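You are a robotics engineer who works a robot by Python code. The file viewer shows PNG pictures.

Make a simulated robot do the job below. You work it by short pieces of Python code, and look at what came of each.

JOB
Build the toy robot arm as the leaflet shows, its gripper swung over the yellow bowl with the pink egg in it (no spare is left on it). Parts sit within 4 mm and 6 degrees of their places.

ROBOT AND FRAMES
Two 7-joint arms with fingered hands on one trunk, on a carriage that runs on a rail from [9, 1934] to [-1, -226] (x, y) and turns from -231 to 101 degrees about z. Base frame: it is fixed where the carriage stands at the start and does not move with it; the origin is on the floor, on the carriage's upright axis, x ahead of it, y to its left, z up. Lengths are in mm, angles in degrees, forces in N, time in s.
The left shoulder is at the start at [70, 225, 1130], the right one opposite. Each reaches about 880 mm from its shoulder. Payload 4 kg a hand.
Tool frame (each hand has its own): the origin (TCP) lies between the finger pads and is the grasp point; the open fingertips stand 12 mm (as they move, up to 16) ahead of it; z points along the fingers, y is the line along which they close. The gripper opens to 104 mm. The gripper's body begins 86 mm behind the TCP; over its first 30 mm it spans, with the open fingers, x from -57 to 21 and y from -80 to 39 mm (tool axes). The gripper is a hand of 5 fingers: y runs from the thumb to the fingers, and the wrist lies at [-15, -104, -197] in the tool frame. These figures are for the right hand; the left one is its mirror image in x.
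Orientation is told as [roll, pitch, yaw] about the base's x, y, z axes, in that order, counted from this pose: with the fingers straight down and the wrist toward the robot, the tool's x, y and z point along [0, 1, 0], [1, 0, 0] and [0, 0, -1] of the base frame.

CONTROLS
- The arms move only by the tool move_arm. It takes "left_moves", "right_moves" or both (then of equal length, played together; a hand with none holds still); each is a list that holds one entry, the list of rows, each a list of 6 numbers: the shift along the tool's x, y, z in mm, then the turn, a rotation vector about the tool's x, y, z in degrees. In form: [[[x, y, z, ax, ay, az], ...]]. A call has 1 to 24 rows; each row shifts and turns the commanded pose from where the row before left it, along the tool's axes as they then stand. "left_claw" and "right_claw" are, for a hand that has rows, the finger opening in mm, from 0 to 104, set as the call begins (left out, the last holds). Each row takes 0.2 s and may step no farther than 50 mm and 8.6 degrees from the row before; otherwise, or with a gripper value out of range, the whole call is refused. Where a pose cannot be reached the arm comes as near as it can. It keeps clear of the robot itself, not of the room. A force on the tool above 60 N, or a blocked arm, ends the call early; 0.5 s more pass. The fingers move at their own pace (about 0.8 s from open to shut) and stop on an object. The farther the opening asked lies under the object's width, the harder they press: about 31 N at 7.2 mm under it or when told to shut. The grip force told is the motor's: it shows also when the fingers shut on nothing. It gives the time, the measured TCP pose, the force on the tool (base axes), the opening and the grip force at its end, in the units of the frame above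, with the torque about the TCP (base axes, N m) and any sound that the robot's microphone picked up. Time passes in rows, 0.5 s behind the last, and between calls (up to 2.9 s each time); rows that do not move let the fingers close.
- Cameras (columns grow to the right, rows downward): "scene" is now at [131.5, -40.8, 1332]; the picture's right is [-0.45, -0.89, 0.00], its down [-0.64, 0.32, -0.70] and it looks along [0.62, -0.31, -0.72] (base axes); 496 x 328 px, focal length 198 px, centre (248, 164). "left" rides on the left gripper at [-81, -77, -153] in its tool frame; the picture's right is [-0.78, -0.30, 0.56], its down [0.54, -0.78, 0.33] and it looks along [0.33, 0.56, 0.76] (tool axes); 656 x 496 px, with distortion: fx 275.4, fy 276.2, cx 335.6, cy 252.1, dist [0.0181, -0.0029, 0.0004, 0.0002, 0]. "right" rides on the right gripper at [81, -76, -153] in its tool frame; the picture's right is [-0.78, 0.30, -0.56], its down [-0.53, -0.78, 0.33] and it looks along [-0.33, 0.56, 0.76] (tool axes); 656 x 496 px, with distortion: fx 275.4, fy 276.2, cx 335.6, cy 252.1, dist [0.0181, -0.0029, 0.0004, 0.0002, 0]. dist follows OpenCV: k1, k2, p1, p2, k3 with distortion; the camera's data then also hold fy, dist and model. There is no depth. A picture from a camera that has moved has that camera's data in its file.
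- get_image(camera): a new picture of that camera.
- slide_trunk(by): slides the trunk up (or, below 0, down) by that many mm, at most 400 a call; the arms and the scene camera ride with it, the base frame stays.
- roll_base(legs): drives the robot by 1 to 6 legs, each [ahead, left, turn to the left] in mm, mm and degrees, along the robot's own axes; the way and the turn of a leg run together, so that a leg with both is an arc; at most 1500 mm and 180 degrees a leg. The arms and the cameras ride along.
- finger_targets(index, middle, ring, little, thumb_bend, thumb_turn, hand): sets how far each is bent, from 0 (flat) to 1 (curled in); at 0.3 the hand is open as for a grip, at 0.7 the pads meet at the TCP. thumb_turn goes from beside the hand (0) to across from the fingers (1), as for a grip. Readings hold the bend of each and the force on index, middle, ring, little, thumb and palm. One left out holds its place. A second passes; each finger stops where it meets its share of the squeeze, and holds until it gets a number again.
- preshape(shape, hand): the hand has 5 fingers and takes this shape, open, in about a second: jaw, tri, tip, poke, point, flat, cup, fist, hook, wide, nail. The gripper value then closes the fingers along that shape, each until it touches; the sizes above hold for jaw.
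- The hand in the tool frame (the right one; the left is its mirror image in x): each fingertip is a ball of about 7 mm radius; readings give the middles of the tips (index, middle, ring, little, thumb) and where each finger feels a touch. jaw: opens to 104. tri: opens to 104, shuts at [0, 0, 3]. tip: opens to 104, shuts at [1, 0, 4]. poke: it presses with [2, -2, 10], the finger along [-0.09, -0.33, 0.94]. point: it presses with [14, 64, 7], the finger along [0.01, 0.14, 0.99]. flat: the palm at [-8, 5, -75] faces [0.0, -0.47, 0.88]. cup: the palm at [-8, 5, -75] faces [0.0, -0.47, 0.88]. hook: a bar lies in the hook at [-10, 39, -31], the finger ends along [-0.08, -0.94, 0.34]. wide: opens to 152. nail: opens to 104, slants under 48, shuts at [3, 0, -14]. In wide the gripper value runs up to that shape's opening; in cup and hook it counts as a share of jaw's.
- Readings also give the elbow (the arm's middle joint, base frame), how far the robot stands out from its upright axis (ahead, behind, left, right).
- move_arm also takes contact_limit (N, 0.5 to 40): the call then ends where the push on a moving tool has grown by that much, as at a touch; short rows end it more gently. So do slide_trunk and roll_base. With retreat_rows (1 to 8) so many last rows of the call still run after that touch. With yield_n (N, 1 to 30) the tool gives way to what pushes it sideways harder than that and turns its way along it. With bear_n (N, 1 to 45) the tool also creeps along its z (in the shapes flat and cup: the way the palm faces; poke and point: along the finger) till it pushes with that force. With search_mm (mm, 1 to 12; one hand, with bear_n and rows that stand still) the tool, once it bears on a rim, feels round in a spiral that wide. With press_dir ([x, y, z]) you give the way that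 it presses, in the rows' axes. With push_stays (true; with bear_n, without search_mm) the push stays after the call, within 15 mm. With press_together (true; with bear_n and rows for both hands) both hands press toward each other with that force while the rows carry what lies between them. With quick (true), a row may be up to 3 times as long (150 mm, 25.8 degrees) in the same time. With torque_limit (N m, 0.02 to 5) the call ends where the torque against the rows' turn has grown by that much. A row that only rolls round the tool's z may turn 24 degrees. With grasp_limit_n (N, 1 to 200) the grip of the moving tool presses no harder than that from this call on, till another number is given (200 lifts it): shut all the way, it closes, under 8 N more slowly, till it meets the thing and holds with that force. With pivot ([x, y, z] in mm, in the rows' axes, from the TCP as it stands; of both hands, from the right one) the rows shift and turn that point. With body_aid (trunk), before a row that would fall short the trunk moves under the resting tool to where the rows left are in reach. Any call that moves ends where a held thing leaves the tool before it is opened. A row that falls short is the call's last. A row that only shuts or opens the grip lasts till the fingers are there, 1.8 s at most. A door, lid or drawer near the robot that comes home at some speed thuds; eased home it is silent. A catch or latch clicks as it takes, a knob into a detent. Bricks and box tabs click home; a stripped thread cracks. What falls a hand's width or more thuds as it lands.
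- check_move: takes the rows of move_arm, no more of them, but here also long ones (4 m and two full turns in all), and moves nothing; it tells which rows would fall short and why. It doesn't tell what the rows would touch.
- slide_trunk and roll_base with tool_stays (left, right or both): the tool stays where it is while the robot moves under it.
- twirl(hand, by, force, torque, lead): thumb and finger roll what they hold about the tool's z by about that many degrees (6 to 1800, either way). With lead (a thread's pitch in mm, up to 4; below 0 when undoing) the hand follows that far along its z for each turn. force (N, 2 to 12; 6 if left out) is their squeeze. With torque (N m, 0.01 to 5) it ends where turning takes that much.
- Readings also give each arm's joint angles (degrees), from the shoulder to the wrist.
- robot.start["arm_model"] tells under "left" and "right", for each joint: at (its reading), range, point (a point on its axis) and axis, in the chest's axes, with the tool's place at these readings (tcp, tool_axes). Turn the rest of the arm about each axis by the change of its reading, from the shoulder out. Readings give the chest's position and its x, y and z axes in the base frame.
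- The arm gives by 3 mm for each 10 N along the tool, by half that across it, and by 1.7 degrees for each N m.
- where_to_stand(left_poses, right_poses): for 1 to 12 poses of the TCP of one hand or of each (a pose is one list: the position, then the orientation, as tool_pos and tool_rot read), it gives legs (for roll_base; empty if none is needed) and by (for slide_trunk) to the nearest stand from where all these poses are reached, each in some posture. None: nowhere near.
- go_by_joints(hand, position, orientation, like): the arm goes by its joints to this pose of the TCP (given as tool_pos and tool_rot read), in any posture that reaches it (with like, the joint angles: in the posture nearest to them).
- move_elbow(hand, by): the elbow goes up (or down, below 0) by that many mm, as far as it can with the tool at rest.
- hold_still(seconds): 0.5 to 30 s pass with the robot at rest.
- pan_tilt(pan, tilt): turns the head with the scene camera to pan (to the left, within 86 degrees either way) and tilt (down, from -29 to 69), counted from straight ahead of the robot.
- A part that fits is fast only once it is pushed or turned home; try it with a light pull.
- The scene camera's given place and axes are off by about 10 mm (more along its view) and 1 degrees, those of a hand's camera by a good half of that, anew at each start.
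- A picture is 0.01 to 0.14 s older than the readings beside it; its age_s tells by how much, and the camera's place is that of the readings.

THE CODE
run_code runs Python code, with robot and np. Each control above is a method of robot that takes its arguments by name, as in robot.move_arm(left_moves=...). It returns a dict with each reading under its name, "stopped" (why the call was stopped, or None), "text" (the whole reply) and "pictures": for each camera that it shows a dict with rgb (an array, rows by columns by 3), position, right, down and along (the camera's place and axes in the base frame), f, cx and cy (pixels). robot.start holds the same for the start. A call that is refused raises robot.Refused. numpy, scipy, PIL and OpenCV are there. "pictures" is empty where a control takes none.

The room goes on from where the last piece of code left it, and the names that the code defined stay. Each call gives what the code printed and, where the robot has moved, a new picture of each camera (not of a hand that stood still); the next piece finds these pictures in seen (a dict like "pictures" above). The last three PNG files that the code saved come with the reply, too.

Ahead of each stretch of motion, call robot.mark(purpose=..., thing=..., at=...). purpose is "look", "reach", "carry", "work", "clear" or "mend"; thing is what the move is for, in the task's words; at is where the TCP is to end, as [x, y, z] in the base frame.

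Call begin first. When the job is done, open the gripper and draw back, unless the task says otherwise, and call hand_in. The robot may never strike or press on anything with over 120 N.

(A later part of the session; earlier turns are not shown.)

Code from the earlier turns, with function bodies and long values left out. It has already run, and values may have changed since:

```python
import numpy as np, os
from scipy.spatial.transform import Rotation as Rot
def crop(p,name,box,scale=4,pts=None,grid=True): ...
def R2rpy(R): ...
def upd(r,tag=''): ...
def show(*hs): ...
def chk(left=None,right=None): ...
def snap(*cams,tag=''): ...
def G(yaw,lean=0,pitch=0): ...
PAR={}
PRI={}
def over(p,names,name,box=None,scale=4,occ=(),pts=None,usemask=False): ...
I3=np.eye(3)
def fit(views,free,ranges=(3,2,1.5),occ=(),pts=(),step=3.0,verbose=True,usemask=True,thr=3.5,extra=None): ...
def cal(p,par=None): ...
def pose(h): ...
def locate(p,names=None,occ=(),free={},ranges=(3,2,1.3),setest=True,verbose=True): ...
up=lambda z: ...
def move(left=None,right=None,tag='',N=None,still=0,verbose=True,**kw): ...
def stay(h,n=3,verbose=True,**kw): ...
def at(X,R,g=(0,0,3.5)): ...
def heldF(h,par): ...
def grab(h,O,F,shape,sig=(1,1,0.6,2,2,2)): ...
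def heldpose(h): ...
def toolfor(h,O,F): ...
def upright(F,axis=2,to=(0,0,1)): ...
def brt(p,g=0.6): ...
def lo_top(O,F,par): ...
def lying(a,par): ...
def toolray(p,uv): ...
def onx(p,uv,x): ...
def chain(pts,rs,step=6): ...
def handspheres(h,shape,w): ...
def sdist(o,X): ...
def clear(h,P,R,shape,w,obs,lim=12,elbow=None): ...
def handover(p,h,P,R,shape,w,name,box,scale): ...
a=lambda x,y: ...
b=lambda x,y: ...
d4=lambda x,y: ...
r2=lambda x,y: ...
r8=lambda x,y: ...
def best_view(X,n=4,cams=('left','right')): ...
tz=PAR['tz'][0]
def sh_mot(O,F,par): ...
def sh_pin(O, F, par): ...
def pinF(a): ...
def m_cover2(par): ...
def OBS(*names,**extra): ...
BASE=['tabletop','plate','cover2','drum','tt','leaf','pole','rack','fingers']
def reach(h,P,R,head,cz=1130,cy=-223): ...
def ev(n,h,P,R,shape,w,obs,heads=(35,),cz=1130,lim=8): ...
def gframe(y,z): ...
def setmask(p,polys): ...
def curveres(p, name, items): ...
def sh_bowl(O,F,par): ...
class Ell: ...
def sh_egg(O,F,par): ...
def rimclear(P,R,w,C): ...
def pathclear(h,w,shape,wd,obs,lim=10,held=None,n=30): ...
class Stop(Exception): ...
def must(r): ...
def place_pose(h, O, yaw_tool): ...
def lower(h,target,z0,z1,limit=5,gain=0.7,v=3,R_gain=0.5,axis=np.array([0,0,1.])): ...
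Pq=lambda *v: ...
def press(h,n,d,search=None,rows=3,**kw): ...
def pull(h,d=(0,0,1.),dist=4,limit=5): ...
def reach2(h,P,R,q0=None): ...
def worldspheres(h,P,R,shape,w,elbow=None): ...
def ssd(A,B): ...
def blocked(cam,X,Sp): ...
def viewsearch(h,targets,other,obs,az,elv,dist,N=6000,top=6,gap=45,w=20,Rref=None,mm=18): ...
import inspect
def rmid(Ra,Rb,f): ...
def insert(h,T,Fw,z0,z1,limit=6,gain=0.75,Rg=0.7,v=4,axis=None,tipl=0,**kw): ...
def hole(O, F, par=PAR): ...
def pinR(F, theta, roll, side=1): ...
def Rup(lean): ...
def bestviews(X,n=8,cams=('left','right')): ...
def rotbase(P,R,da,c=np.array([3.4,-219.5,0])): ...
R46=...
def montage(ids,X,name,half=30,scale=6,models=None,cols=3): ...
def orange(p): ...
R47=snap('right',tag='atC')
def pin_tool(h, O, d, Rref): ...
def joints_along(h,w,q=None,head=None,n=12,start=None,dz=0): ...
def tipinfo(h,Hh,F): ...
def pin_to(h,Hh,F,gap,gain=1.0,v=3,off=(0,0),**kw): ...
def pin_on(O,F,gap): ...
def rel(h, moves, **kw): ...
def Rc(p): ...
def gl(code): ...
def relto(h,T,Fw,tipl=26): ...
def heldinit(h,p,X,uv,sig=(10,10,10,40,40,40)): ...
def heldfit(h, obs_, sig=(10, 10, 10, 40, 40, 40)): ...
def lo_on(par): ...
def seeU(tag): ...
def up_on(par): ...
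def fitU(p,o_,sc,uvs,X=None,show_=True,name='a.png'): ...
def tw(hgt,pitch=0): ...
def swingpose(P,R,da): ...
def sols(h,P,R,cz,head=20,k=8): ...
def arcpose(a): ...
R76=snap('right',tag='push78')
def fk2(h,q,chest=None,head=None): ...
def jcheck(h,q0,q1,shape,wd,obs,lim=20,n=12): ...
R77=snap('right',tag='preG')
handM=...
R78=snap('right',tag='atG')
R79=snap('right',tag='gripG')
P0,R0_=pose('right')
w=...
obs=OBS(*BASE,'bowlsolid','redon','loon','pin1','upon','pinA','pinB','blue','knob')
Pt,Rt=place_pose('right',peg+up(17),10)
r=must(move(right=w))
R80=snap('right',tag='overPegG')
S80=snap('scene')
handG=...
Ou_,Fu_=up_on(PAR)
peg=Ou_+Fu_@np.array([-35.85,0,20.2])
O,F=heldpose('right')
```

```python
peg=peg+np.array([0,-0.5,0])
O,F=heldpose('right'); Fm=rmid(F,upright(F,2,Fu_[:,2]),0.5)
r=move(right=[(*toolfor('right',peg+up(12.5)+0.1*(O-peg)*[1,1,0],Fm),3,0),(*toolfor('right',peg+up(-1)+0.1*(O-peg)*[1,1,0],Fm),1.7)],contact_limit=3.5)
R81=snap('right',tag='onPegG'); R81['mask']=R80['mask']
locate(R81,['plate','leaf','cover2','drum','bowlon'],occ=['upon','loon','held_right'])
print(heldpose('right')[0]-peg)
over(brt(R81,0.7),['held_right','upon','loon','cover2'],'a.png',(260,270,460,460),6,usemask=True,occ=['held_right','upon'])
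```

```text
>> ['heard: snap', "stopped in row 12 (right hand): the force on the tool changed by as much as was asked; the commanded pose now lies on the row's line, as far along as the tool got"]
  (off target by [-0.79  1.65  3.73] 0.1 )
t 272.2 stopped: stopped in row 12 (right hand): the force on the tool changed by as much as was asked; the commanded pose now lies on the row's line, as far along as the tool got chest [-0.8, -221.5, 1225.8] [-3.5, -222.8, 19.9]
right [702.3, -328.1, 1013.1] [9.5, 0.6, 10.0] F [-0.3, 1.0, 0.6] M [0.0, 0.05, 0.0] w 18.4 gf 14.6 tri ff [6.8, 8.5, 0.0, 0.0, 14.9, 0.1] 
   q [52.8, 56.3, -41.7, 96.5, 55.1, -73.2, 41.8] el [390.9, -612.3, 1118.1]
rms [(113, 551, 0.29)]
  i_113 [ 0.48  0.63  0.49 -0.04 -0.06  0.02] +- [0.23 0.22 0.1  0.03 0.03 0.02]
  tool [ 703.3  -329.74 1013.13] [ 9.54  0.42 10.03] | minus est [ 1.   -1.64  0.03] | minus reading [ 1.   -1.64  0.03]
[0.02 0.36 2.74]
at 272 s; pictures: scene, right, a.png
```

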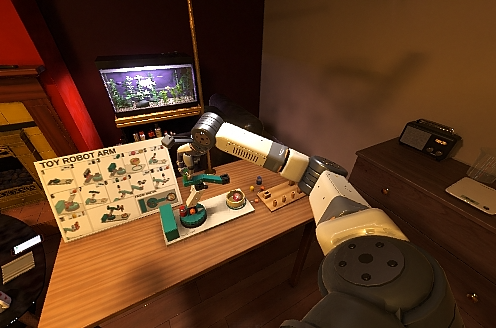

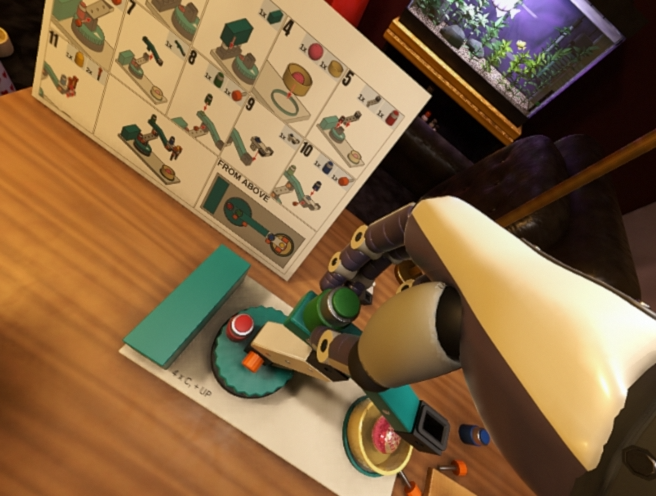

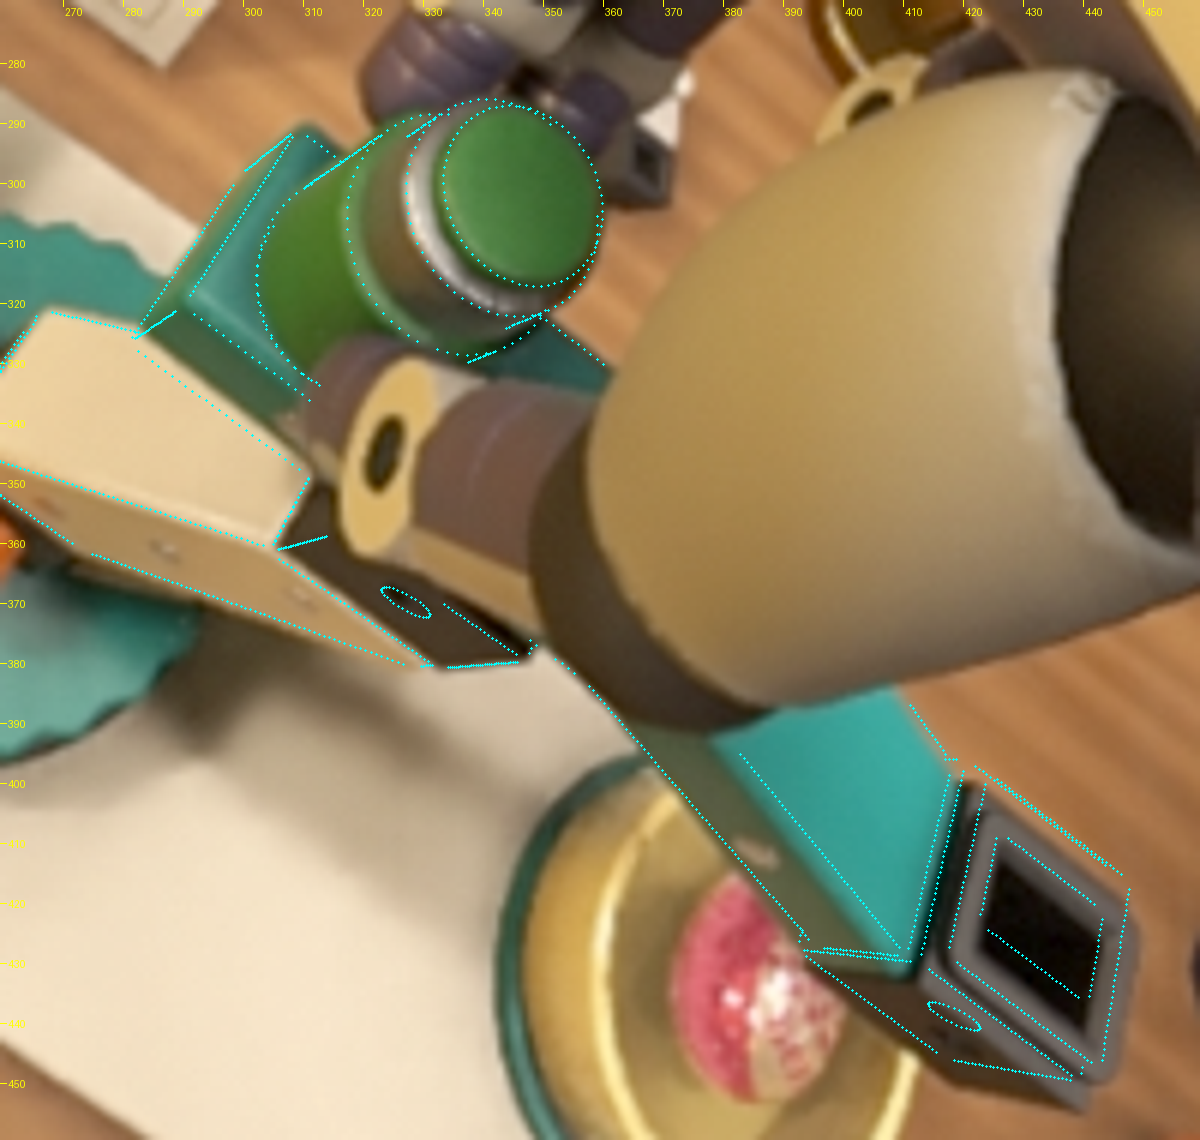

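```python
robot.mark(purpose='work',thing='green motor',at=[float(x) for x in pose('right')[0]-up(2)])
r=press('right',5,[0,0,-1],rows=2)
# plan pin A
print(PAR['pinA'])
bv=bestviews(PAR['pinA'][:3],n=12); print(bv)
obsA=OBS(*BASE,'bowlsolid','loon','upon','pinB','blue','knob')
for lean in (0,-10,-20,-30):
    R=G(64-90,lean); P=at([667.5,-593.8,tz+9.5],R,(0.5,0,3.5)); print(lean,clear('right',P,R,'tip',30,obsA,8),clear('right',P,R,'tip',16,obsA,8),sols('right',P,R,1228,k=7)[2:])
```

```text
>> []
t 272.7 stopped: None chest [-0.9, -221.3, 1225.9] [-3.5, -222.7, 20.0]
right [702.0, -329.3, 1012.2] [9.6, 0.5, 10.0] F [0.8, 0.5, 2.1] M [0.0, -0.01, 0.0] w 18.8 gf 14.6 tri ff [7.3, 9.0, 0.0, 0.1, 14.8, 0.0] 
   q [52.5, 56.5, -41.6, 96.7, 55.1, -73.0, 42.0] el [393.1, -612.7, 1116.0]
moved [-1.3   0.44 -0.93]
[ 668.07 -594.02  790.68   64.66    2.07]
[(163, 208, 50, 'right', 'eggfree', [223, 442]), (165, 209, 48, 'right', 'egglow', [225, 438]), (173, 219, 47, 'right', 'overbowl', [218, 436]), (175, 221, 51, 'right', 'aboveEgg', [214, 431]), (232, 255, 45, 'right', 'bowldown', [423, 340]), (244, 268, 44, 'right', 'overring', [415, 349]), (262, 280, 109, 'right', 'atG', [331, 149]), (262, 280, 110, 'right', 'gripG', [331, 149]), (268, 349, 107, 'right', 'push78', [257, 473]), (268, 363, 13, 'right', 'grip1', [438, 486]), (269, 326, 39, 'right', 'turned', [372, 439]), (298, 309, 108, 'right', 'preG', [316, 180])]
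0 [(2.0, 'index', 'tabletop'), (2.2, 'thumb', 'tabletop'), (4.0, 'ring', 'rack'), (6.3, 'index', 'rack')] [(2.0, 'index', 'tabletop'), (2.2, 'thumb', 'tabletop'), (4.0, 'ring', 'rack')] [(45, [7, 28, 22, 86, 8, -69, 25], 935), (47, [4, 35, 14, 86, 13, -68, 34], 955), (49, [2, 43, 6, 86, 18, -66, 43], 982), (52, [2, 51, -2, 86, 23, -63, 52], 1014), (55, [4, 59, -13, 86, 27, -59, 61], 1050)]
-10 [(1.9, 'index', 'tabletop'), (2.3, 'thumb', 'tabletop'), (6.6, 'index', 'rack')] [(1.9, 'index', 'tabletop'), (2.3, 'thumb', 'tabletop')] [(23, [29, 0, 51, 85, -27, -65, -10], 936), (18, [35, -4, 61, 85, -32, -61, -18], 956), (15, [43, -8, 71, 85, -36, -56, -26], 982), (13, [50, -9, 81, 85, -40, -51, -34], 1014), (12, [58, -10, 91, 85, -43, -45, -43], 1049)]
-20 [(1.9, 'index', 'tabletop'), (2.3, 'thumb', 'tabletop'), (6.5, 'index', 'rack')] [(1.9, 'index', 'tabletop'), (2.3, 'thumb', 'tabletop')] [(20, [31, -2, 50, 82, -40, -62, -8], 941), (16, [37, -7, 59, 82, -45, -56, -15], 962), (13, [44, -10, 70, 82, -50, -50, -22], 989), (11, [51, -12, 80, 82, -54, -44, -28], 1020), (10, [59, -12, 91, 82, -58, -37, -35], 1055)]
-30 [(1.8, 'index', 'tabletop'), (2.3, 'thumb', 'tabletop'), (6.4, 'index', 'rack'), (6.4, 'thumb', 'plate')] [(1.8, 'index', 'tabletop'), (2.3, 'thumb', 'tabletop')] [(19, [32, -4, 48, 78, -54, -59, -4], 947), (14, [38, -8, 58, 78, -60, -53, -10], 967), (11, [45, -11, 69, 78, -66, -46, -14], 993), (9, [52, -13, 80, 78, -72, -39, -18], 1023), (9, [59, -14, 91, 78, -78, -31, -22], 1057)]
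at 273 s; pictures: scene
```

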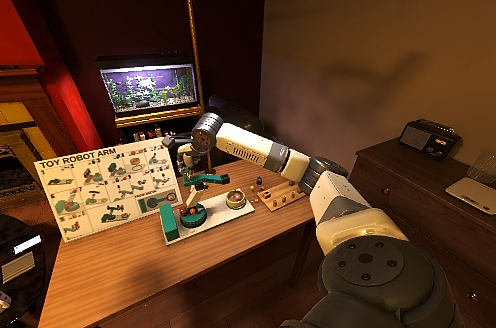

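```python
RA=G(-26,-15); cA_=np.array([667.5,-594.,tz+9.5]); PA=at(cA_,RA,(0.5,0,3.5)); Ppre=PA+up(58)-RA[:,2]*5
obs=OBS(*BASE,'bowlsolid','loon','upon','greenon','pinA','pinB','blue','knob')
robot.mark(purpose='clear',thing='green motor',at=[float(x) for x in pose('right')[0]+up(45)])
r=stay('right',2,right_claw=44)
P0,R0_=pose('right')
w=[(P0+up(44)-R0_[:,0]*3,R0_,15),(np.array([630,-440,1030.]),rmid(R0_,RA,0.4),42),(np.array([630,-560,925.]),RA,42),(Ppre,RA,25)]
pathclear('right',w,'tri',44,obs,20,n=50); print(clear('right',Ppre,RA,'tip',104,obs,30)); joints_along('right',w,n=6); c=chk(right=w)
robot.mark(purpose='reach',thing='pin',at=[float(x) for x in PA])
r=must(move(right=w))
r=robot.preshape(shape='tip',hand='right'); upd(r); show('right')
R82=snap('right',tag='preA'); R82['mask']=R46['mask']
over(R82,['pinA','pinB','rack','plate','bowlon','knob','blue'],'a.png',(0,0,656,496),1.8)
```

```text
t 274.2 stopped: None chest [-0.5, -221.6, 1225.9] [-3.5, -222.8, 19.9]
right [702.3, -329.1, 1010.7] [9.5, 0.6, 10.0] F [-0.5, 0.3, -0.1] M [-0.02, -0.03, -0.01] w 43.2 gf 0.0 tri ff [0.0, 0.0, 0.0, 0.0, 0.0, 0.0] 
   q [52.3, 56.5, -41.7, 96.7, 55.0, -72.9, 42.0] el [393.2, -614.2, 1117.2]
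   tips [[8.6, 30.1, 3.2], [-7.6, 29.3, 4.1], [0.2, -29.3, 2.0]]
path: [(9.5, ('thumb', 'greenon'), 0), (10.2, ('index', 'greenon'), 1), (11.3, ('middle', 'greenon'), 1), (17.8, ('thumb', 'upon'), 0), (18.8, ('index', 'upon'), 0), (19.3, ('middle', 'upon'), 0)]
[(27.3, 'cam', 'upon')]
[ 703. -331. 1033.] [ 55.  57. -41.  97.  57. -76.  41.] [ 397. -612. 1125.] 468
[ 669. -382. 1043.] [ 55.  66. -43. 106.  57. -80.  49.] [ 370. -651. 1150.] 431
[ 630. -468. 1005.] [ 46.  77. -44. 114.  51. -82.  61.] [ 323. -693. 1175.] 395
[ 632. -546.  935.] [ 42.  77. -52. 107.  40. -84.  70.] [ 319. -695. 1167.] 424
[ 654. -581.  881.] [ 36.  73. -50.  97.  35. -78.  69.] [ 323. -686. 1143.] 469
[ 668. -592.  855.] [ 33.  70. -49.  91.  32. -74.  67.] [ 326. -678. 1126.] 493
check (14 rows): every row is in reach
right fingertips at the last pose, as now bent (base frame): [[699.0, -599.0, 848.0], [691.0, -613.0, 853.0], [658.0, -599.0, 915.0], [653.0, -606.0, 924.0], [641.0, -580.0, 852.0]]
t 277.4 stopped: None chest [-2.0, -222.1, 1228.4] [-3.5, -222.8, 19.9]
right [668.7, -592.7, 853.0] [-15.0, 0.2, -25.8] F [0.9, 0.0, -0.6] M [0.03, 0.02, -0.01] w 43.2 gf 0.0 tri ff [0.0, 0.0, 0.1, 0.0, 0.1, 0.0] 
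   q [34.3, 70.1, -49.8, 89.7, 32.5, -73.4, 66.8] el [327.2, -674.2, 1129.5]
t 278.3 stopped: None chest [-1.9, -222.0, 1228.4] [-3.5, -222.8, 19.9]
right [668.4, -592.8, 853.2] [-15.0, 0.1, -25.8] F [-0.2, 0.8, 1.3] M [0.0, -0.01, -0.05] w 98.9 gf 0.0 tip ff [0.1, 0.0, 0.1, 0.0, 0.0, 0.1] 
   q [34.2, 70.1, -49.8, 89.8, 32.5, -73.4, 67.0] el [324.9, -678.8, 1128.0]
at 278 s; pictures: scene, right, a.png
```

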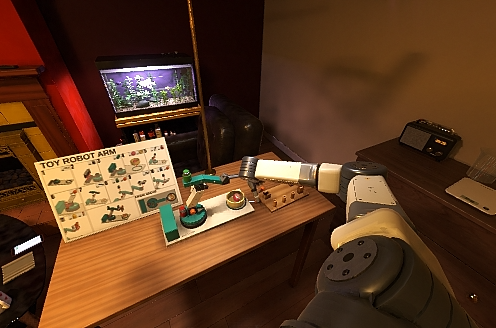

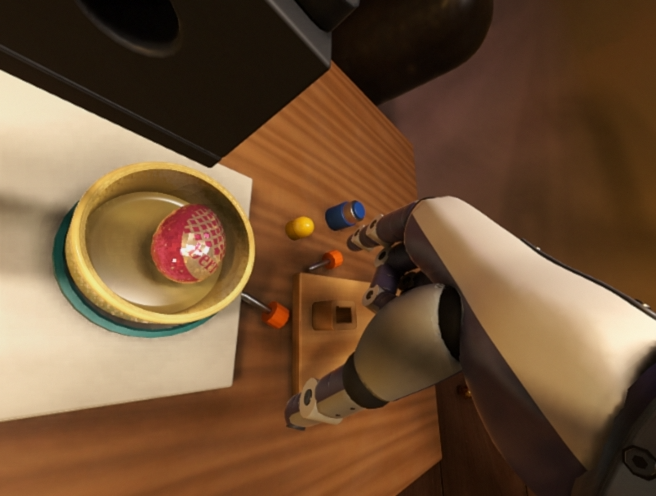

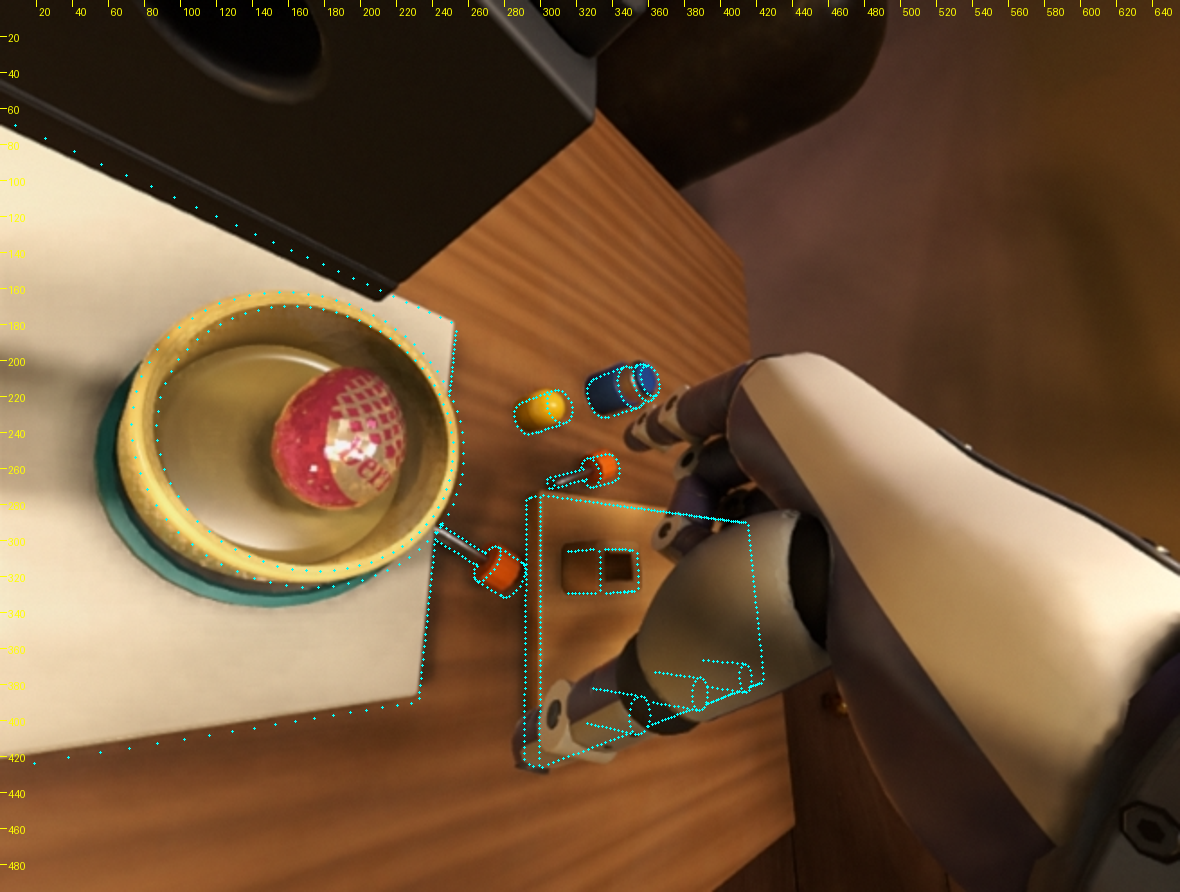

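```python
setmask(R82,[[(284,410),(300,380),(340,360),(360,320),(355,300),(345,240),(420,190),(656,190),(656,496),(530,496),(455,375),(380,410),(335,425),(290,435)],[(0,0),(335,0),(335,70),(215,172),(0,55)]])
locate(R82,['plate','bowlon','blue','rack'])
print(cal(R82)['position'])
over(R82,['upon'],'b.png',(0,0,400,200),3)
setmask(R77,[handM]); 
PAR['pinA']=np.array([667.5,-594,788.8,64,10.]); PRI['pinA']=(PAR['pinA'].copy(),np.array([3,3,0.5,5,3.]))
PAR['pinB'][2]=788.8; PRI['pinB']=(np.array([726.6,-661.2,788.8,111,10.]),np.array([3,3,0.5,5,3.]))
fit([(R82,['pinA','pinB']),(R78,['pinA']),(R76,['pinA']),(R46,['pinB']),(R47,['pinB'])],{'pinA':None,'pinB':None},ranges=(2.5,1.8,1.2),step=1.5,occ=['bowlsolid','plate'])
montage([R82,R78,R76],PAR['pinA'][:3]+[5,10,-2],'a.png',34,6,models=['pinA'])
obs=OBS(*BASE,'bowlsolid','loon','upon','greenon','pinB','blue','knob')
pathclear('right',[(PA,RA,10)],'tip',34,obs,40)
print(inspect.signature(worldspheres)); sp=worldspheres('right',PA,RA,'tip',34); print(type(sp),[ (type(x),np.shape(x)) for x in sp] if isinstance(sp,tuple) else np.shape(sp))
```

```text
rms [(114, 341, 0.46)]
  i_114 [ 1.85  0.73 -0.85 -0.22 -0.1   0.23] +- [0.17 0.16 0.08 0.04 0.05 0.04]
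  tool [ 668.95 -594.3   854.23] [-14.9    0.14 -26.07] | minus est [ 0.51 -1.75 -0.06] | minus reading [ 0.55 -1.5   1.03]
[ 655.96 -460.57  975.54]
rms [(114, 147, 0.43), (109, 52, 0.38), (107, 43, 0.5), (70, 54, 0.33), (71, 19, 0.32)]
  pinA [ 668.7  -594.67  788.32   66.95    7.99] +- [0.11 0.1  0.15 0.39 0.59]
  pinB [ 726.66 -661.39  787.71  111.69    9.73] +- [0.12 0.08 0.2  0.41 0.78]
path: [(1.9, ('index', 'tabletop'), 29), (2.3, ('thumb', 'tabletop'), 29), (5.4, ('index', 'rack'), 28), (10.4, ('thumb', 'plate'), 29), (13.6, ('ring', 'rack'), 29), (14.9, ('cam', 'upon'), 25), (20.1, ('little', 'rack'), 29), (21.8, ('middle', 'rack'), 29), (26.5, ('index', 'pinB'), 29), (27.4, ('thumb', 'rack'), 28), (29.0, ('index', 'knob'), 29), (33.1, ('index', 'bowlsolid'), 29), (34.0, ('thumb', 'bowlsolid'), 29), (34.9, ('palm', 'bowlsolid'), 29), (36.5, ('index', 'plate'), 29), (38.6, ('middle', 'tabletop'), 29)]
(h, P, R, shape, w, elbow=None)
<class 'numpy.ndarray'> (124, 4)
at 278 s; pictures: b.png, a.png
```

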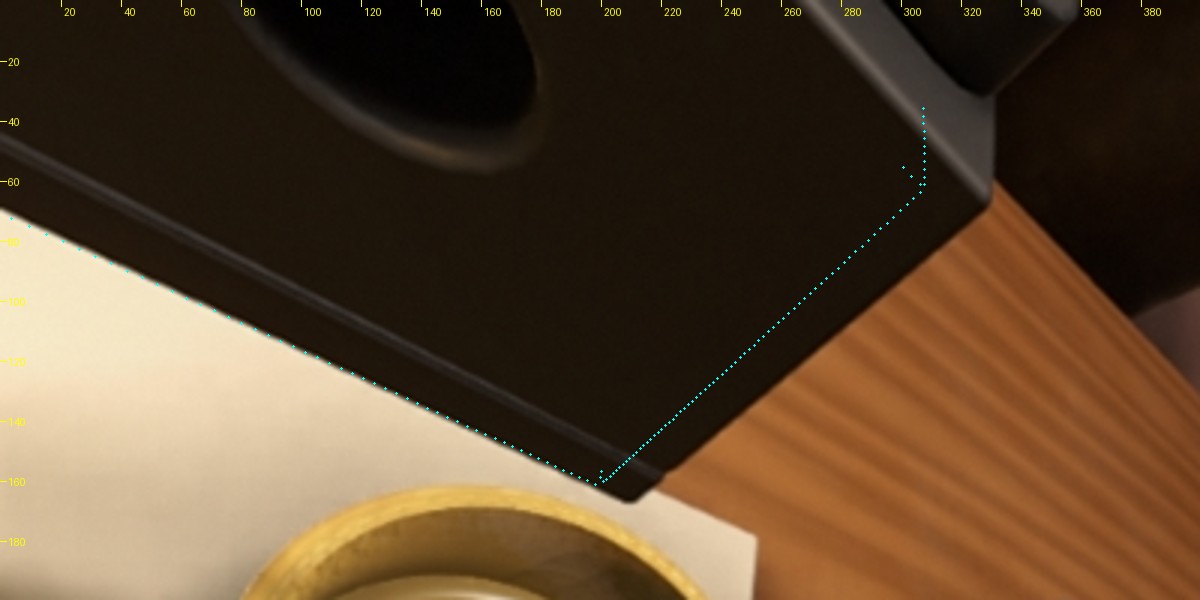

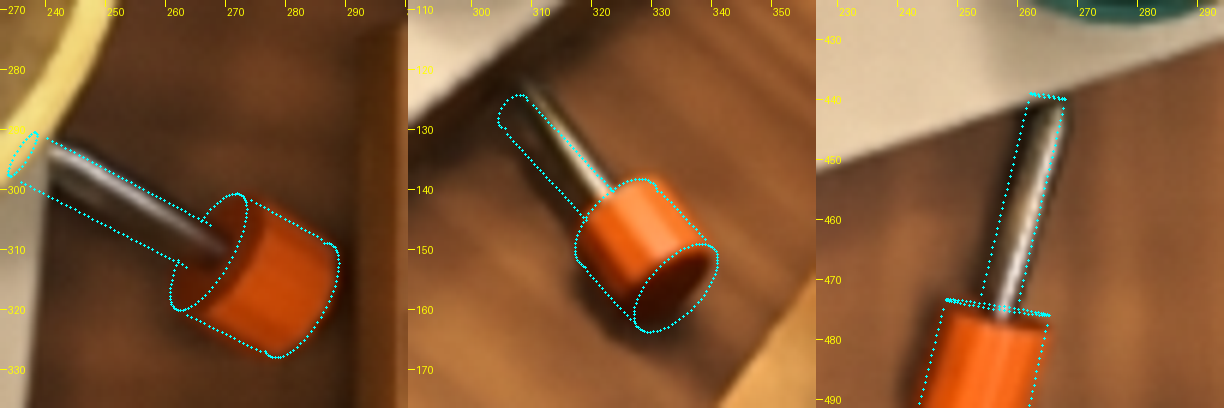

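```python
Ol_,Fl_=lo_on(PAR); H2=hole(lo_top(Ol_,Fl_,PAR),Fl_); print(H2)
ob=OBS(*BASE,'loon','upon','greenon','bowlsolid','pin1')
for th in (70,76):
    for roll in (-45,-20,0,20,40,55,70,85,100):
        R=pinR(Fl_,th,roll,1); Pe=at(H2-Fl_[:,1]*10.5,R); m1,L,q,e=reach('right',Pe,R,20,1228); m2=reach('right',Pe-Fl_[:,1]*35,R,20,1228)[0]
        print(th,roll,int(m1),int(m2),None if q is None else np.round(q).astype(int).tolist(),clear('right',Pe,R,'tip',16,ob,14,e))
for lean in (-5,-8,-10):
    R=G(66-90,lean); P=at([667.5,-597.4,tz+9],R,(0.5,0,3.5)); 
    print(lean,sorted({c[1:]:c for dz in (60,40,20,10,0) for c in sorted(clear('right',P+up(dz),R,'tip',30,obs,32),reverse=True) if c[1]=='cam' or dz==0 and c[0]<10}.values()), [min([c[0] for c in clear('right',P+up(dz),R,'tip',30,obs,60) if c[1]=='cam']) for dz in (40,20,10,0)])
```

```text
[ 685.52 -361.47  955.68]
70 -45 14 13 [32, -8, -3, 73, -91, -100, 91] [(2.5, 'thumb', 'loon'), (2.6, 'index', 'loon'), (3.8, 'index', 'upon'), (10.5, 'thumb', 'upon')]
70 -20 11 10 [33, -8, 2, 86, -72, -103, 86] [(2.4, 'index', 'loon'), (2.6, 'thumb', 'loon'), (5.5, 'index', 'upon'), (10.4, 'thumb', 'upon')]
70 0 11 9 [36, -11, 14, 94, -59, -104, 82] [(2.4, 'index', 'loon'), (2.7, 'thumb', 'loon'), (6.9, 'index', 'upon'), (7.6, 'thumb', 'upon')]
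70 20 13 10 [70, 56, -74, 99, 56, -98, 158] [(2.4, 'index', 'loon'), (2.5, 'thumb', 'loon'), (5.9, 'thumb', 'upon'), (7.8, 'index', 'upon')]
70 40 21 19 [40, 55, -33, 100, 56, -93, 148] [(2.4, 'index', 'loon'), (2.8, 'thumb', 'loon'), (4.4, 'thumb', 'upon'), (8.4, 'index', 'upon')]
70 55 28 26 [29, 57, -20, 99, 65, -83, 143] [(2.4, 'index', 'loon'), (3.6, 'thumb', 'loon'), (4.0, 'thumb', 'upon'), (9.7, 'index', 'upon')]
70 70 37 34 [18, 51, -5, 95, 73, -78, 135] [(2.4, 'index', 'loon'), (3.9, 'thumb', 'upon'), (4.4, 'thumb', 'loon'), (10.4, 'index', 'upon')]
70 85 49 45 [28, 72, -40, 90, 114, -46, 121] [(2.4, 'index', 'loon'), (3.9, 'thumb', 'upon'), (4.5, 'thumb', 'loon'), (10.7, 'index', 'upon')]
70 100 53 52 [9, 53, -5, 84, 110, -60, 113] [(2.4, 'index', 'loon'), (3.8, 'thumb', 'upon'), (4.4, 'thumb', 'loon'), (10.7, 'index', 'upon')]
76 -45 11 9 [36, -12, 3, 67, -96, -101, 89] [(2.4, 'thumb', 'loon'), (2.6, 'index', 'loon'), (3.9, 'index', 'upon'), (10.4, 'thumb', 'upon')]
76 -20 11 9 [37, -12, 8, 81, -76, -104, 82] [(2.4, 'index', 'loon'), (2.5, 'thumb', 'loon'), (4.8, 'index', 'upon'), (8.2, 'thumb', 'upon')]
76 0 12 6 [93, 44, -108, 89, 66, -103, 160] [(2.4, 'index', 'loon'), (2.6, 'thumb', 'loon'), (6.0, 'index', 'upon'), (6.3, 'thumb', 'upon'), (12.4, 'thumb', 'greenon')]
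76 20 17 13 [80, 56, -86, 94, 66, -95, 155] [(2.4, 'index', 'loon'), (2.4, 'thumb', 'loon'), (5.1, 'thumb', 'upon'), (5.8, 'index', 'upon'), (13.7, 'thumb', 'greenon')]
76 40 25 21 [55, 61, -54, 96, 68, -87, 146] [(2.4, 'index', 'loon'), (2.7, 'thumb', 'loon'), (4.3, 'thumb', 'upon'), (5.4, 'index', 'upon')]
76 55 33 30 [37, 61, -31, 94, 74, -81, 138] [(2.4, 'index', 'loon'), (3.6, 'thumb', 'loon'), (3.9, 'thumb', 'upon'), (5.9, 'index', 'upon')]
76 70 47 42 [82, 74, -99, 91, 113, -47, 125] [(2.4, 'index', 'loon'), (3.8, 'thumb', 'upon'), (4.3, 'thumb', 'loon'), (7.3, 'index', 'upon'), (9.1, 'palm', 'upon')]
76 85 54 50 [23, 65, -26, 85, 109, -59, 116] [(2.4, 'index', 'loon'), (3.8, 'thumb', 'upon'), (4.4, 'thumb', 'loon'), (6.6, 'palm', 'upon'), (9.5, 'index', 'upon')]
76 100 49 50 [15, 53, -9, 78, 114, -65, 106] [(2.4, 'index', 'loon'), (3.7, 'thumb', 'upon'), (4.3, 'thumb', 'loon'), (8.8, 'palm', 'upon'), (10.8, 'index', 'upon')]
-5 [(1.5, 'index', 'tabletop'), (1.7, 'thumb', 'tabletop'), (3.8, 'index', 'rack'), (5.9, 'ring', 'rack'), (31.3, 'cam', 'upon')] [39.6, 32.9, 31.8, 31.3]
-8 [(1.4, 'index', 'tabletop'), (1.8, 'thumb', 'tabletop'), (3.7, 'index', 'rack'), (7.7, 'ring', 'rack'), (27.8, 'cam', 'upon')] [34.3, 28.8, 28.2, 27.8]
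-10 [(1.4, 'index', 'tabletop'), (1.8, 'thumb', 'tabletop'), (3.7, 'index', 'rack'), (8.9, 'ring', 'rack'), (25.4, 'cam', 'upon')] [30.7, 26.4, 25.9, 25.4]
at 278 s; pictures: none, as the robot has not moved
```

```python
PAR['pinA'][3]=65.5; PAR['pinA'][4]=9
OA,FA=pinF(PAR['pinA']); cA_=OA-FA[:,2]*3.0; cA_[2]=tz+9.6
RA=G(65.5-90,-7); PA=at(cA_,RA,(0.3,0,3.5))
w=[(PA+up(42),RA,12),(PA+up(14),RA,10),(PA+up(2),RA,5)]
pathclear('right',w,'tip',27,OBS(*BASE,'bowlsolid','loon','upon','greenon','pinB','blue','knob','pinA'),25)
r=must(move(right=w,right_claw=27))
R83=snap('right',tag='atA')
handP=[(309,340),(316,328),(335,332),(358,335),(366,305),(368,285),(345,292),(330,287),(332,275),(345,250),(372,225),(410,195),(656,190),(656,496),(530,496),(455,375),(380,400),(345,380),(314,366)]
setmask(R83,[handP])
locate(R83,['plate','bowlon','blue','rack'])
over(R83,['pinA'],'a.png',(250,250,390,370),8); print(r['right_fingertips'])
P,R=pose('right'); print(R.T@(cA_-P))
```

```text
path: [(4.0, ('index', 'tabletop'), 29), (4.3, ('thumb', 'tabletop'), 29), (4.5, ('index', 'rack'), 28), (5.5, ('thumb', 'pinA'), 29), (5.7, ('index', 'pinA'), 28), (9.5, ('ring', 'rack'), 29), (16.0, ('middle', 'rack'), 29), (17.7, ('little', 'rack'), 29), (17.7, ('thumb', 'plate'), 29), (21.9, ('thumb', 'rack'), 29)]
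t 280.6 stopped: None chest [-2.1, -222.1, 1228.4] [-3.5, -222.8, 19.9]
right [667.2, -595.6, 794.6] [-7.0, 0.2, -24.3] F [-0.5, -0.1, -0.1] M [0.0, 0.01, 0.01] w 27.6 gf 0.1 tip ff [0.0, 0.0, 0.0, 0.0, 0.0, 0.0] 
   q [26.8, 69.9, -49.7, 85.3, 32.0, -57.7, 72.4] el [313.1, -681.9, 1116.9]
rms [(115, 222, 0.55)]
  i_115 [ 0.6   0.51 -0.05 -0.06 -0.07  0.2 ] +- [0.16 0.13 0.08 0.04 0.05 0.04]
  tool [ 668.26 -594.82  795.47] [ -6.81   0.13 -24.34] | minus est [0.87 1.77 0.98] | minus reading [1.06 0.78 0.87]
[[-1.0, 20.7, 3.9], [-8.6, -3.9, -47.4], [-24.5, -7.1, -54.9], [-35.4, -7.6, -60.6], [-0.1, -22.2, 3.5]]
[-1.85  0.35  6.83]
at 281 s; pictures: scene, right, a.png
```

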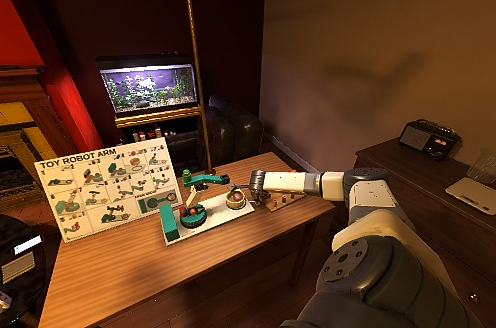

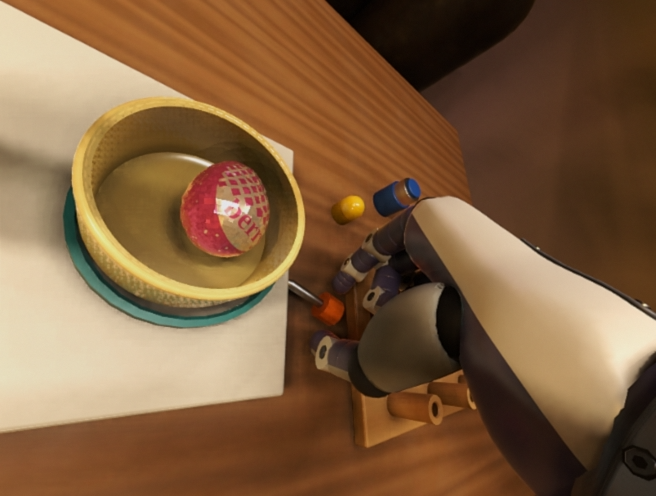

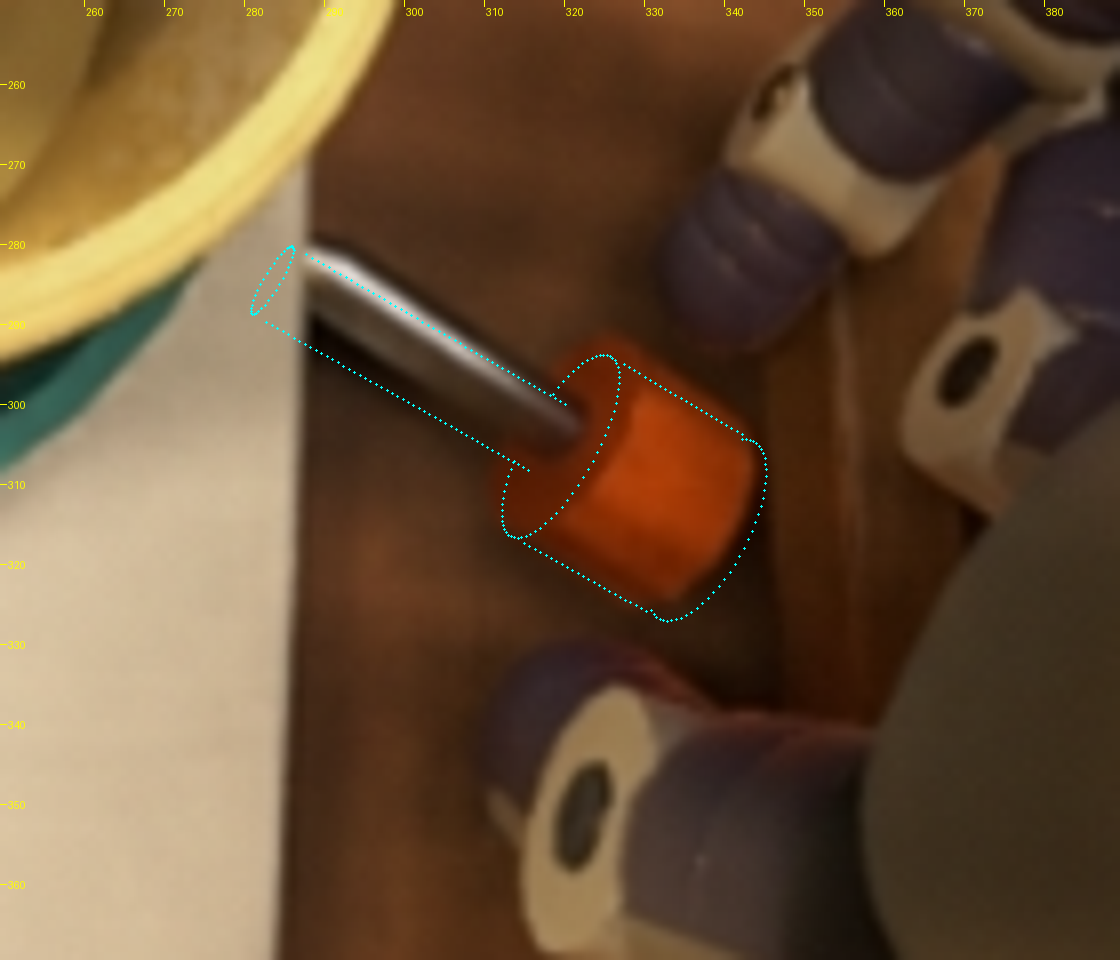

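```python
PRI['pinA']=(PAR['pinA'].copy(),np.array([2,2,0.4,3,2.]))
fit([(R83,['pinA'])],{'pinA':None},ranges=(3,2,1.3),step=1.2,occ=['plate','bowlsolid'])
OA,FA=pinF(PAR['pinA']); cA_=OA-FA[:,2]*2.8; cA_[2]=tz+9.6
P,R=pose('right'); dlt=R.T@(cA_-P)-np.array([-0.3,0,3.5]); print(dlt)
r=move(right=[(P+R@dlt*0.8,R,1.5)],contact_limit=3)
r=stay('right',3,right_claw=0,grasp_limit_n=12)
print(r['right_touch'])
R84=snap('right',tag='gripA'); R84['mask']=R83['mask']; locate(R84,['plate','bowlon','blue','rack'])
grab('right',OA.copy(),FA.copy(),sh_pin,sig=(1.5,1.5,1.5,3,3,3))
over(brt(R84,0.7),['held_right'],'a.png',(250,250,390,370),8)
```

```text
rms [(115, 126, 0.74)]
  pinA [ 670.14 -593.67  787.97   70.21    5.61] +- [0.11 0.39 0.43 0.65 1.44]
[0.13 1.47 3.12]
  (off target by [-0.95 -2.32 -0.18] 0.2 )
t 281.5 stopped: None chest [-2.0, -222.0, 1228.4] [-3.5, -222.7, 19.9]
right [668.3, -597.8, 792.8] [-7.0, 0.2, -24.3] F [0.9, 0.4, 0.3] M [0.0, 0.03, -0.03] w 27.6 gf 0.1 tip ff [0.1, 0.1, 0.1, 0.0, 0.0, 0.1] 
   q [26.8, 69.7, -49.7, 84.8, 32.0, -57.3, 72.2] el [317.2, -681.7, 1116.9]
t 283.3 stopped: None chest [-2.0, -222.0, 1228.4] [-3.5, -222.8, 19.9]
right [668.1, -597.7, 792.9] [-7.0, 0.2, -24.3] F [-0.1, -0.1, 1.3] M [-0.03, 0.01, 0.03] w 12.0 gf 12.1 tip ff [11.7, 0.0, 0.0, 0.0, 11.3, 0.1] 
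   q [26.8, 69.7, -49.7, 84.8, 32.0, -57.3, 72.2] el [317.2, -681.7, 1116.9]
   tips [[1.1, 12.7, 3.7], [-8.6, -2.8, -54.8], [-0.5, -14.9, 3.6]]
[[0.0, 8.3, 4.2], None, None, None, [-0.2, -9.2, 3.4]]
rms [(116, 338, 0.5)]
  i_116 [ 0.49  1.48  0.2   0.09 -0.    0.17] +- [0.13 0.09 0.05 0.03 0.04 0.03]
  tool [ 668.24 -597.86  792.53] [ -6.78   0.04 -24.21] | minus est [ 0.14 -0.16 -0.37] | minus reading [ 0.14 -0.16 -0.37]
at 283 s; pictures: scene, right, a.png
```

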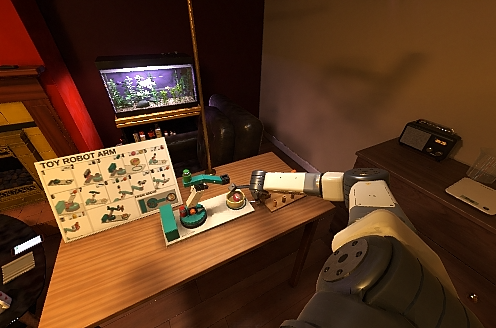

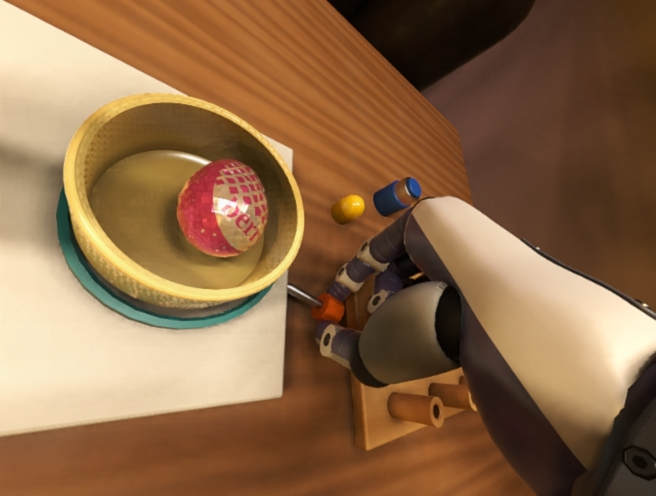

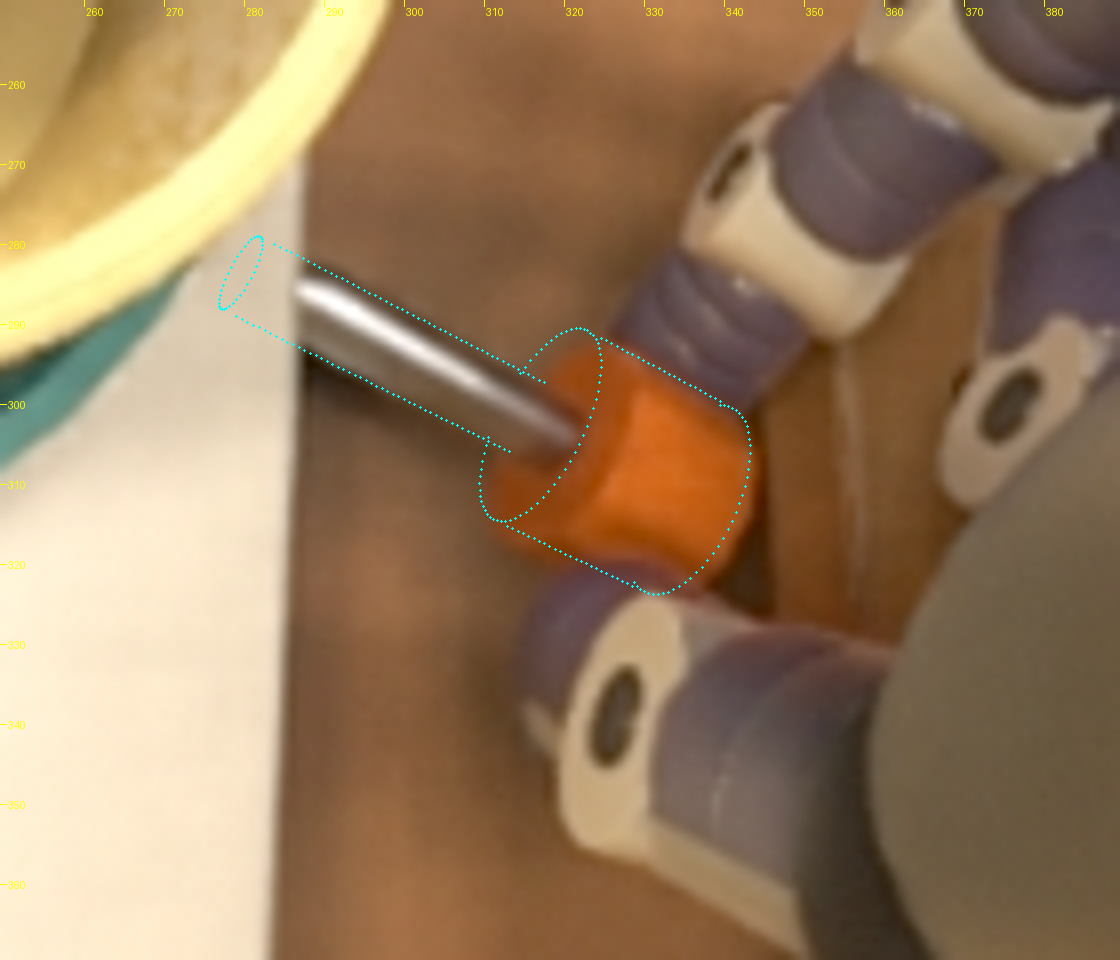

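```python
PAR['pinA']=np.array([669.3,-595.2,788.4,67,8.]); OA,FA=pinF(PAR['pinA'])
grab('right',OA.copy(),FA.copy(),sh_pin,sig=(1.5,1.5,1.5,4,4,4))
t,Rr=heldF('right',PAR); print(t,Rr[:,2])
P0,R0_=pose('right'); Rref=pinR(Fl_,75,85,1)
Pp,Rp=pin_tool('right',H2-Fl_[:,1]*(35+8),Fl_[:,1],Rref); print(Pp,R2rpy(Rp),np.degrees(Rot.from_matrix(Rp@R0_.T).magnitude()))
w=[(P0+np.array([-3,-3,22.]),R0_,11),(np.array([630,-590,870.]),rmid(R0_,Rp,0.08),28),(np.array([590,-510,930.]),rmid(R0_,Rp,0.55),40),(np.array([610,-400,955.]),Rp,40),(Pp,Rp,16)]
obs=OBS(*BASE,'bowlsolid','loon','upon','greenon','pinB','blue','knob','pin1','redon')
pathclear('right',w,'tip',14,obs,32,held=True,n=60); joints_along('right',w,n=8); c=chk(right=w)
```

```text
[ 3.33 -0.12  3.76] [ 1.   -0.02  0.02]
[ 639.16 -365.63  955.9 ] [ -13.58   85.41 -104.26] 108.0024967411486
path: [(2.3, ('held', 'tabletop'), 0), (3.3, ('held', 'plate'), 0), (4.5, ('index', 'tabletop'), 0), (4.8, ('thumb', 'tabletop'), 0), (6.6, ('index', 'rack'), 0), (8.0, ('held', 'loon'), 59), (9.8, ('ring', 'rack'), 0), (11.5, ('held', 'rack'), 1), (14.4, ('held', 'upon'), 59), (15.7, ('middle', 'rack'), 0), (18.0, ('little', 'rack'), 0), (18.0, ('thumb', 'rack'), 0), (19.1, ('held', 'bowlsolid'), 1), (21.0, ('thumb', 'plate'), 0), (22.4, ('palm', 'upon'), 59), (27.1, ('index', 'upon'), 59), (28.3, ('cam', 'upon'), 0)]
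[ 664. -600.  812.] [ 28.  73. -51.  88.  34. -58.  73.] [ 311. -688. 1132.] 504
[ 630. -583.  870.] [ 25.  81. -43.  98.  48. -65.  74.] [ 293. -709. 1172.] 464
[ 612. -554.  897.] [ 26.  82. -38.  95.  70. -70.  76.] [ 293. -710. 1180.] 476
[ 597. -518.  921.] [ 24.  82. -33.  92.  88. -73.  80.] [ 292. -711. 1181.] 489
[ 597. -474.  938.] [ 25.  80. -32.  88. 104. -73.  87.] [ 296. -707. 1170.] 504
[ 606. -425.  949.] [ 22.  76. -31.  85. 118. -70.  95.] [ 300. -699. 1147.] 513
[ 623. -384.  955.] [ 25.  71. -33.  84. 121. -67. 102.] [ 312. -685. 1124.] 519
[ 639. -366.  956.] [ 30.  67. -35.  81. 118. -68. 104.] [ 327. -669. 1111.] 527
check (23 rows): every row is in reach
right fingertips at the last pose, as now bent (base frame): [[641.0, -363.0, 943.0], [630.0, -420.0, 963.0], [614.0, -428.0, 968.0], [603.0, -434.0, 969.0], [640.0, -362.0, 970.0]]
at 283 s; pictures: scene
```

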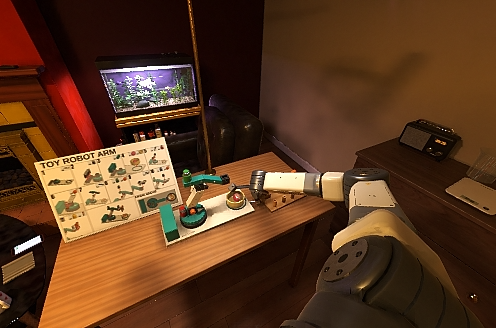

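```python
ob=OBS(*BASE,'loon','upon','greenon','bowlsolid','pin1','redon')
for th in (89,):
    for roll in (-120,-100,-80,-60,-40,-20,0,15,30,45,60,75,90,105,120,135,150):
        R=pinR(Fl_,th,roll,1); Pe=at(H2-Fl_[:,1]*10.8,R); m1,L,q,e=reach('right',Pe,R,20,1228); m2=reach('right',Pe-Fl_[:,1]*35,R,20,1228)[0]
        print(th,roll,int(m1),int(m2),None if q is None else np.round(q).astype(int).tolist(),[c for c in clear('right',Pe,R,'tip',16,ob,14,e) if c[0]<2 or c[1] not in ('thumb','index')])
```

```text
89 -120 -1 -1 None [(-68.3, 'wrist', 'tabletop'), (-43.7, 'wrist', 'plate'), (-37.6, 'wrist', 'cover2'), (-18.6, 'cam', 'cover2'), (-18.1, 'cam', 'plate'), (-14.6, 'wrist', 'drum'), (-13.8, 'wrist', 'tt'), (-1.5, 'cam', 'tabletop'), (-1.3, 'thumb', 'loon'), (-1.0, 'thumb', 'pin1'), (0.9, 'index', 'upon'), (0.9, 'palm', 'redon'), (0.9, 'wrist', 'redon'), (5.0, 'cam', 'drum'), (6.4, 'palm', 'cover2'), (10.1, 'palm', 'tt'), (10.4, 'palm', 'drum')]
89 -100 -1 -1 None [(-33.0, 'wrist', 'cover2'), (-25.0, 'wrist', 'plate'), (-20.9, 'cam', 'cover2'), (-14.6, 'wrist', 'tabletop'), (-0.6, 'index', 'upon'), (1.7, 'thumb', 'loon')]
89 -80 -1 4 None [(-0.0, 'index', 'upon'), (0.5, 'index', 'greenon')]
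89 -60 7 5 [48, -16, 24, 39, -122, -107, 95] [(-0.0, 'index', 'greenon'), (13.3, 'palm', 'greenon')]
89 -40 8 5 [46, -15, 16, 56, -100, -106, 85] [(2.7, 'palm', 'greenon')]
89 -20 9 9 [101, 22, -135, 69, 87, -105, 149] [(1.6, 'index', 'upon'), (11.8, 'palm', 'greenon')]
89 0 17 16 [105, 35, -129, 78, 89, -94, 148] [(0.4, 'index', 'upon')]
89 15 25 22 [104, 45, -122, 82, 90, -87, 144] [(-0.7, 'index', 'upon')]
89 30 33 28 [99, 55, -111, 84, 92, -81, 138] [(-2.1, 'index', 'upon'), (13.6, 'middle', 'upon')]
89 45 39 37 [87, 63, -96, 84, 96, -75, 130] [(-3.6, 'index', 'upon'), (13.0, 'middle', 'upon')]
89 60 47 48 [77, 67, -86, 81, 107, -68, 119] [(-5.3, 'index', 'upon'), (6.3, 'palm', 'upon'), (12.3, 'middle', 'upon')]
89 75 47 49 [55, 67, -61, 77, 115, -67, 107] [(-12.9, 'palm', 'upon'), (-8.5, 'index', 'upon'), (10.5, 'middle', 'upon')]
89 90 41 43 [34, 60, -33, 70, 118, -73, 98] [(-14.3, 'palm', 'upon'), (-7.1, 'index', 'upon'), (9.8, 'middle', 'upon')]
89 105 36 38 [28, 52, -23, 61, 126, -79, 88] [(-11.0, 'palm', 'upon'), (1.5, 'index', 'loon'), (1.5, 'thumb', 'upon')]
89 120 28 31 [28, 44, -16, 50, 132, -86, 80] [(-3.6, 'thumb', 'upon'), (-3.3, 'palm', 'upon'), (0.3, 'index', 'loon')]
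89 135 19 24 [32, 38, -17, 35, 141, -96, 71] [(-4.1, 'thumb', 'upon'), (-1.6, 'index', 'loon'), (9.6, 'wrist', 'bowlsolid'), (13.8, 'middle', 'loon')]
89 150 -1 14 None [(-36.5, 'wrist', 'bowlsolid'), (-19.9, 'wrist', 'plate'), (-3.4, 'wrist', 'tabletop'), (-2.6, 'index', 'loon'), (3.9, 'cam', 'bowlsolid'), (13.4, 'middle', 'loon')]
at 283 s; pictures: none, as the robot has not moved
```

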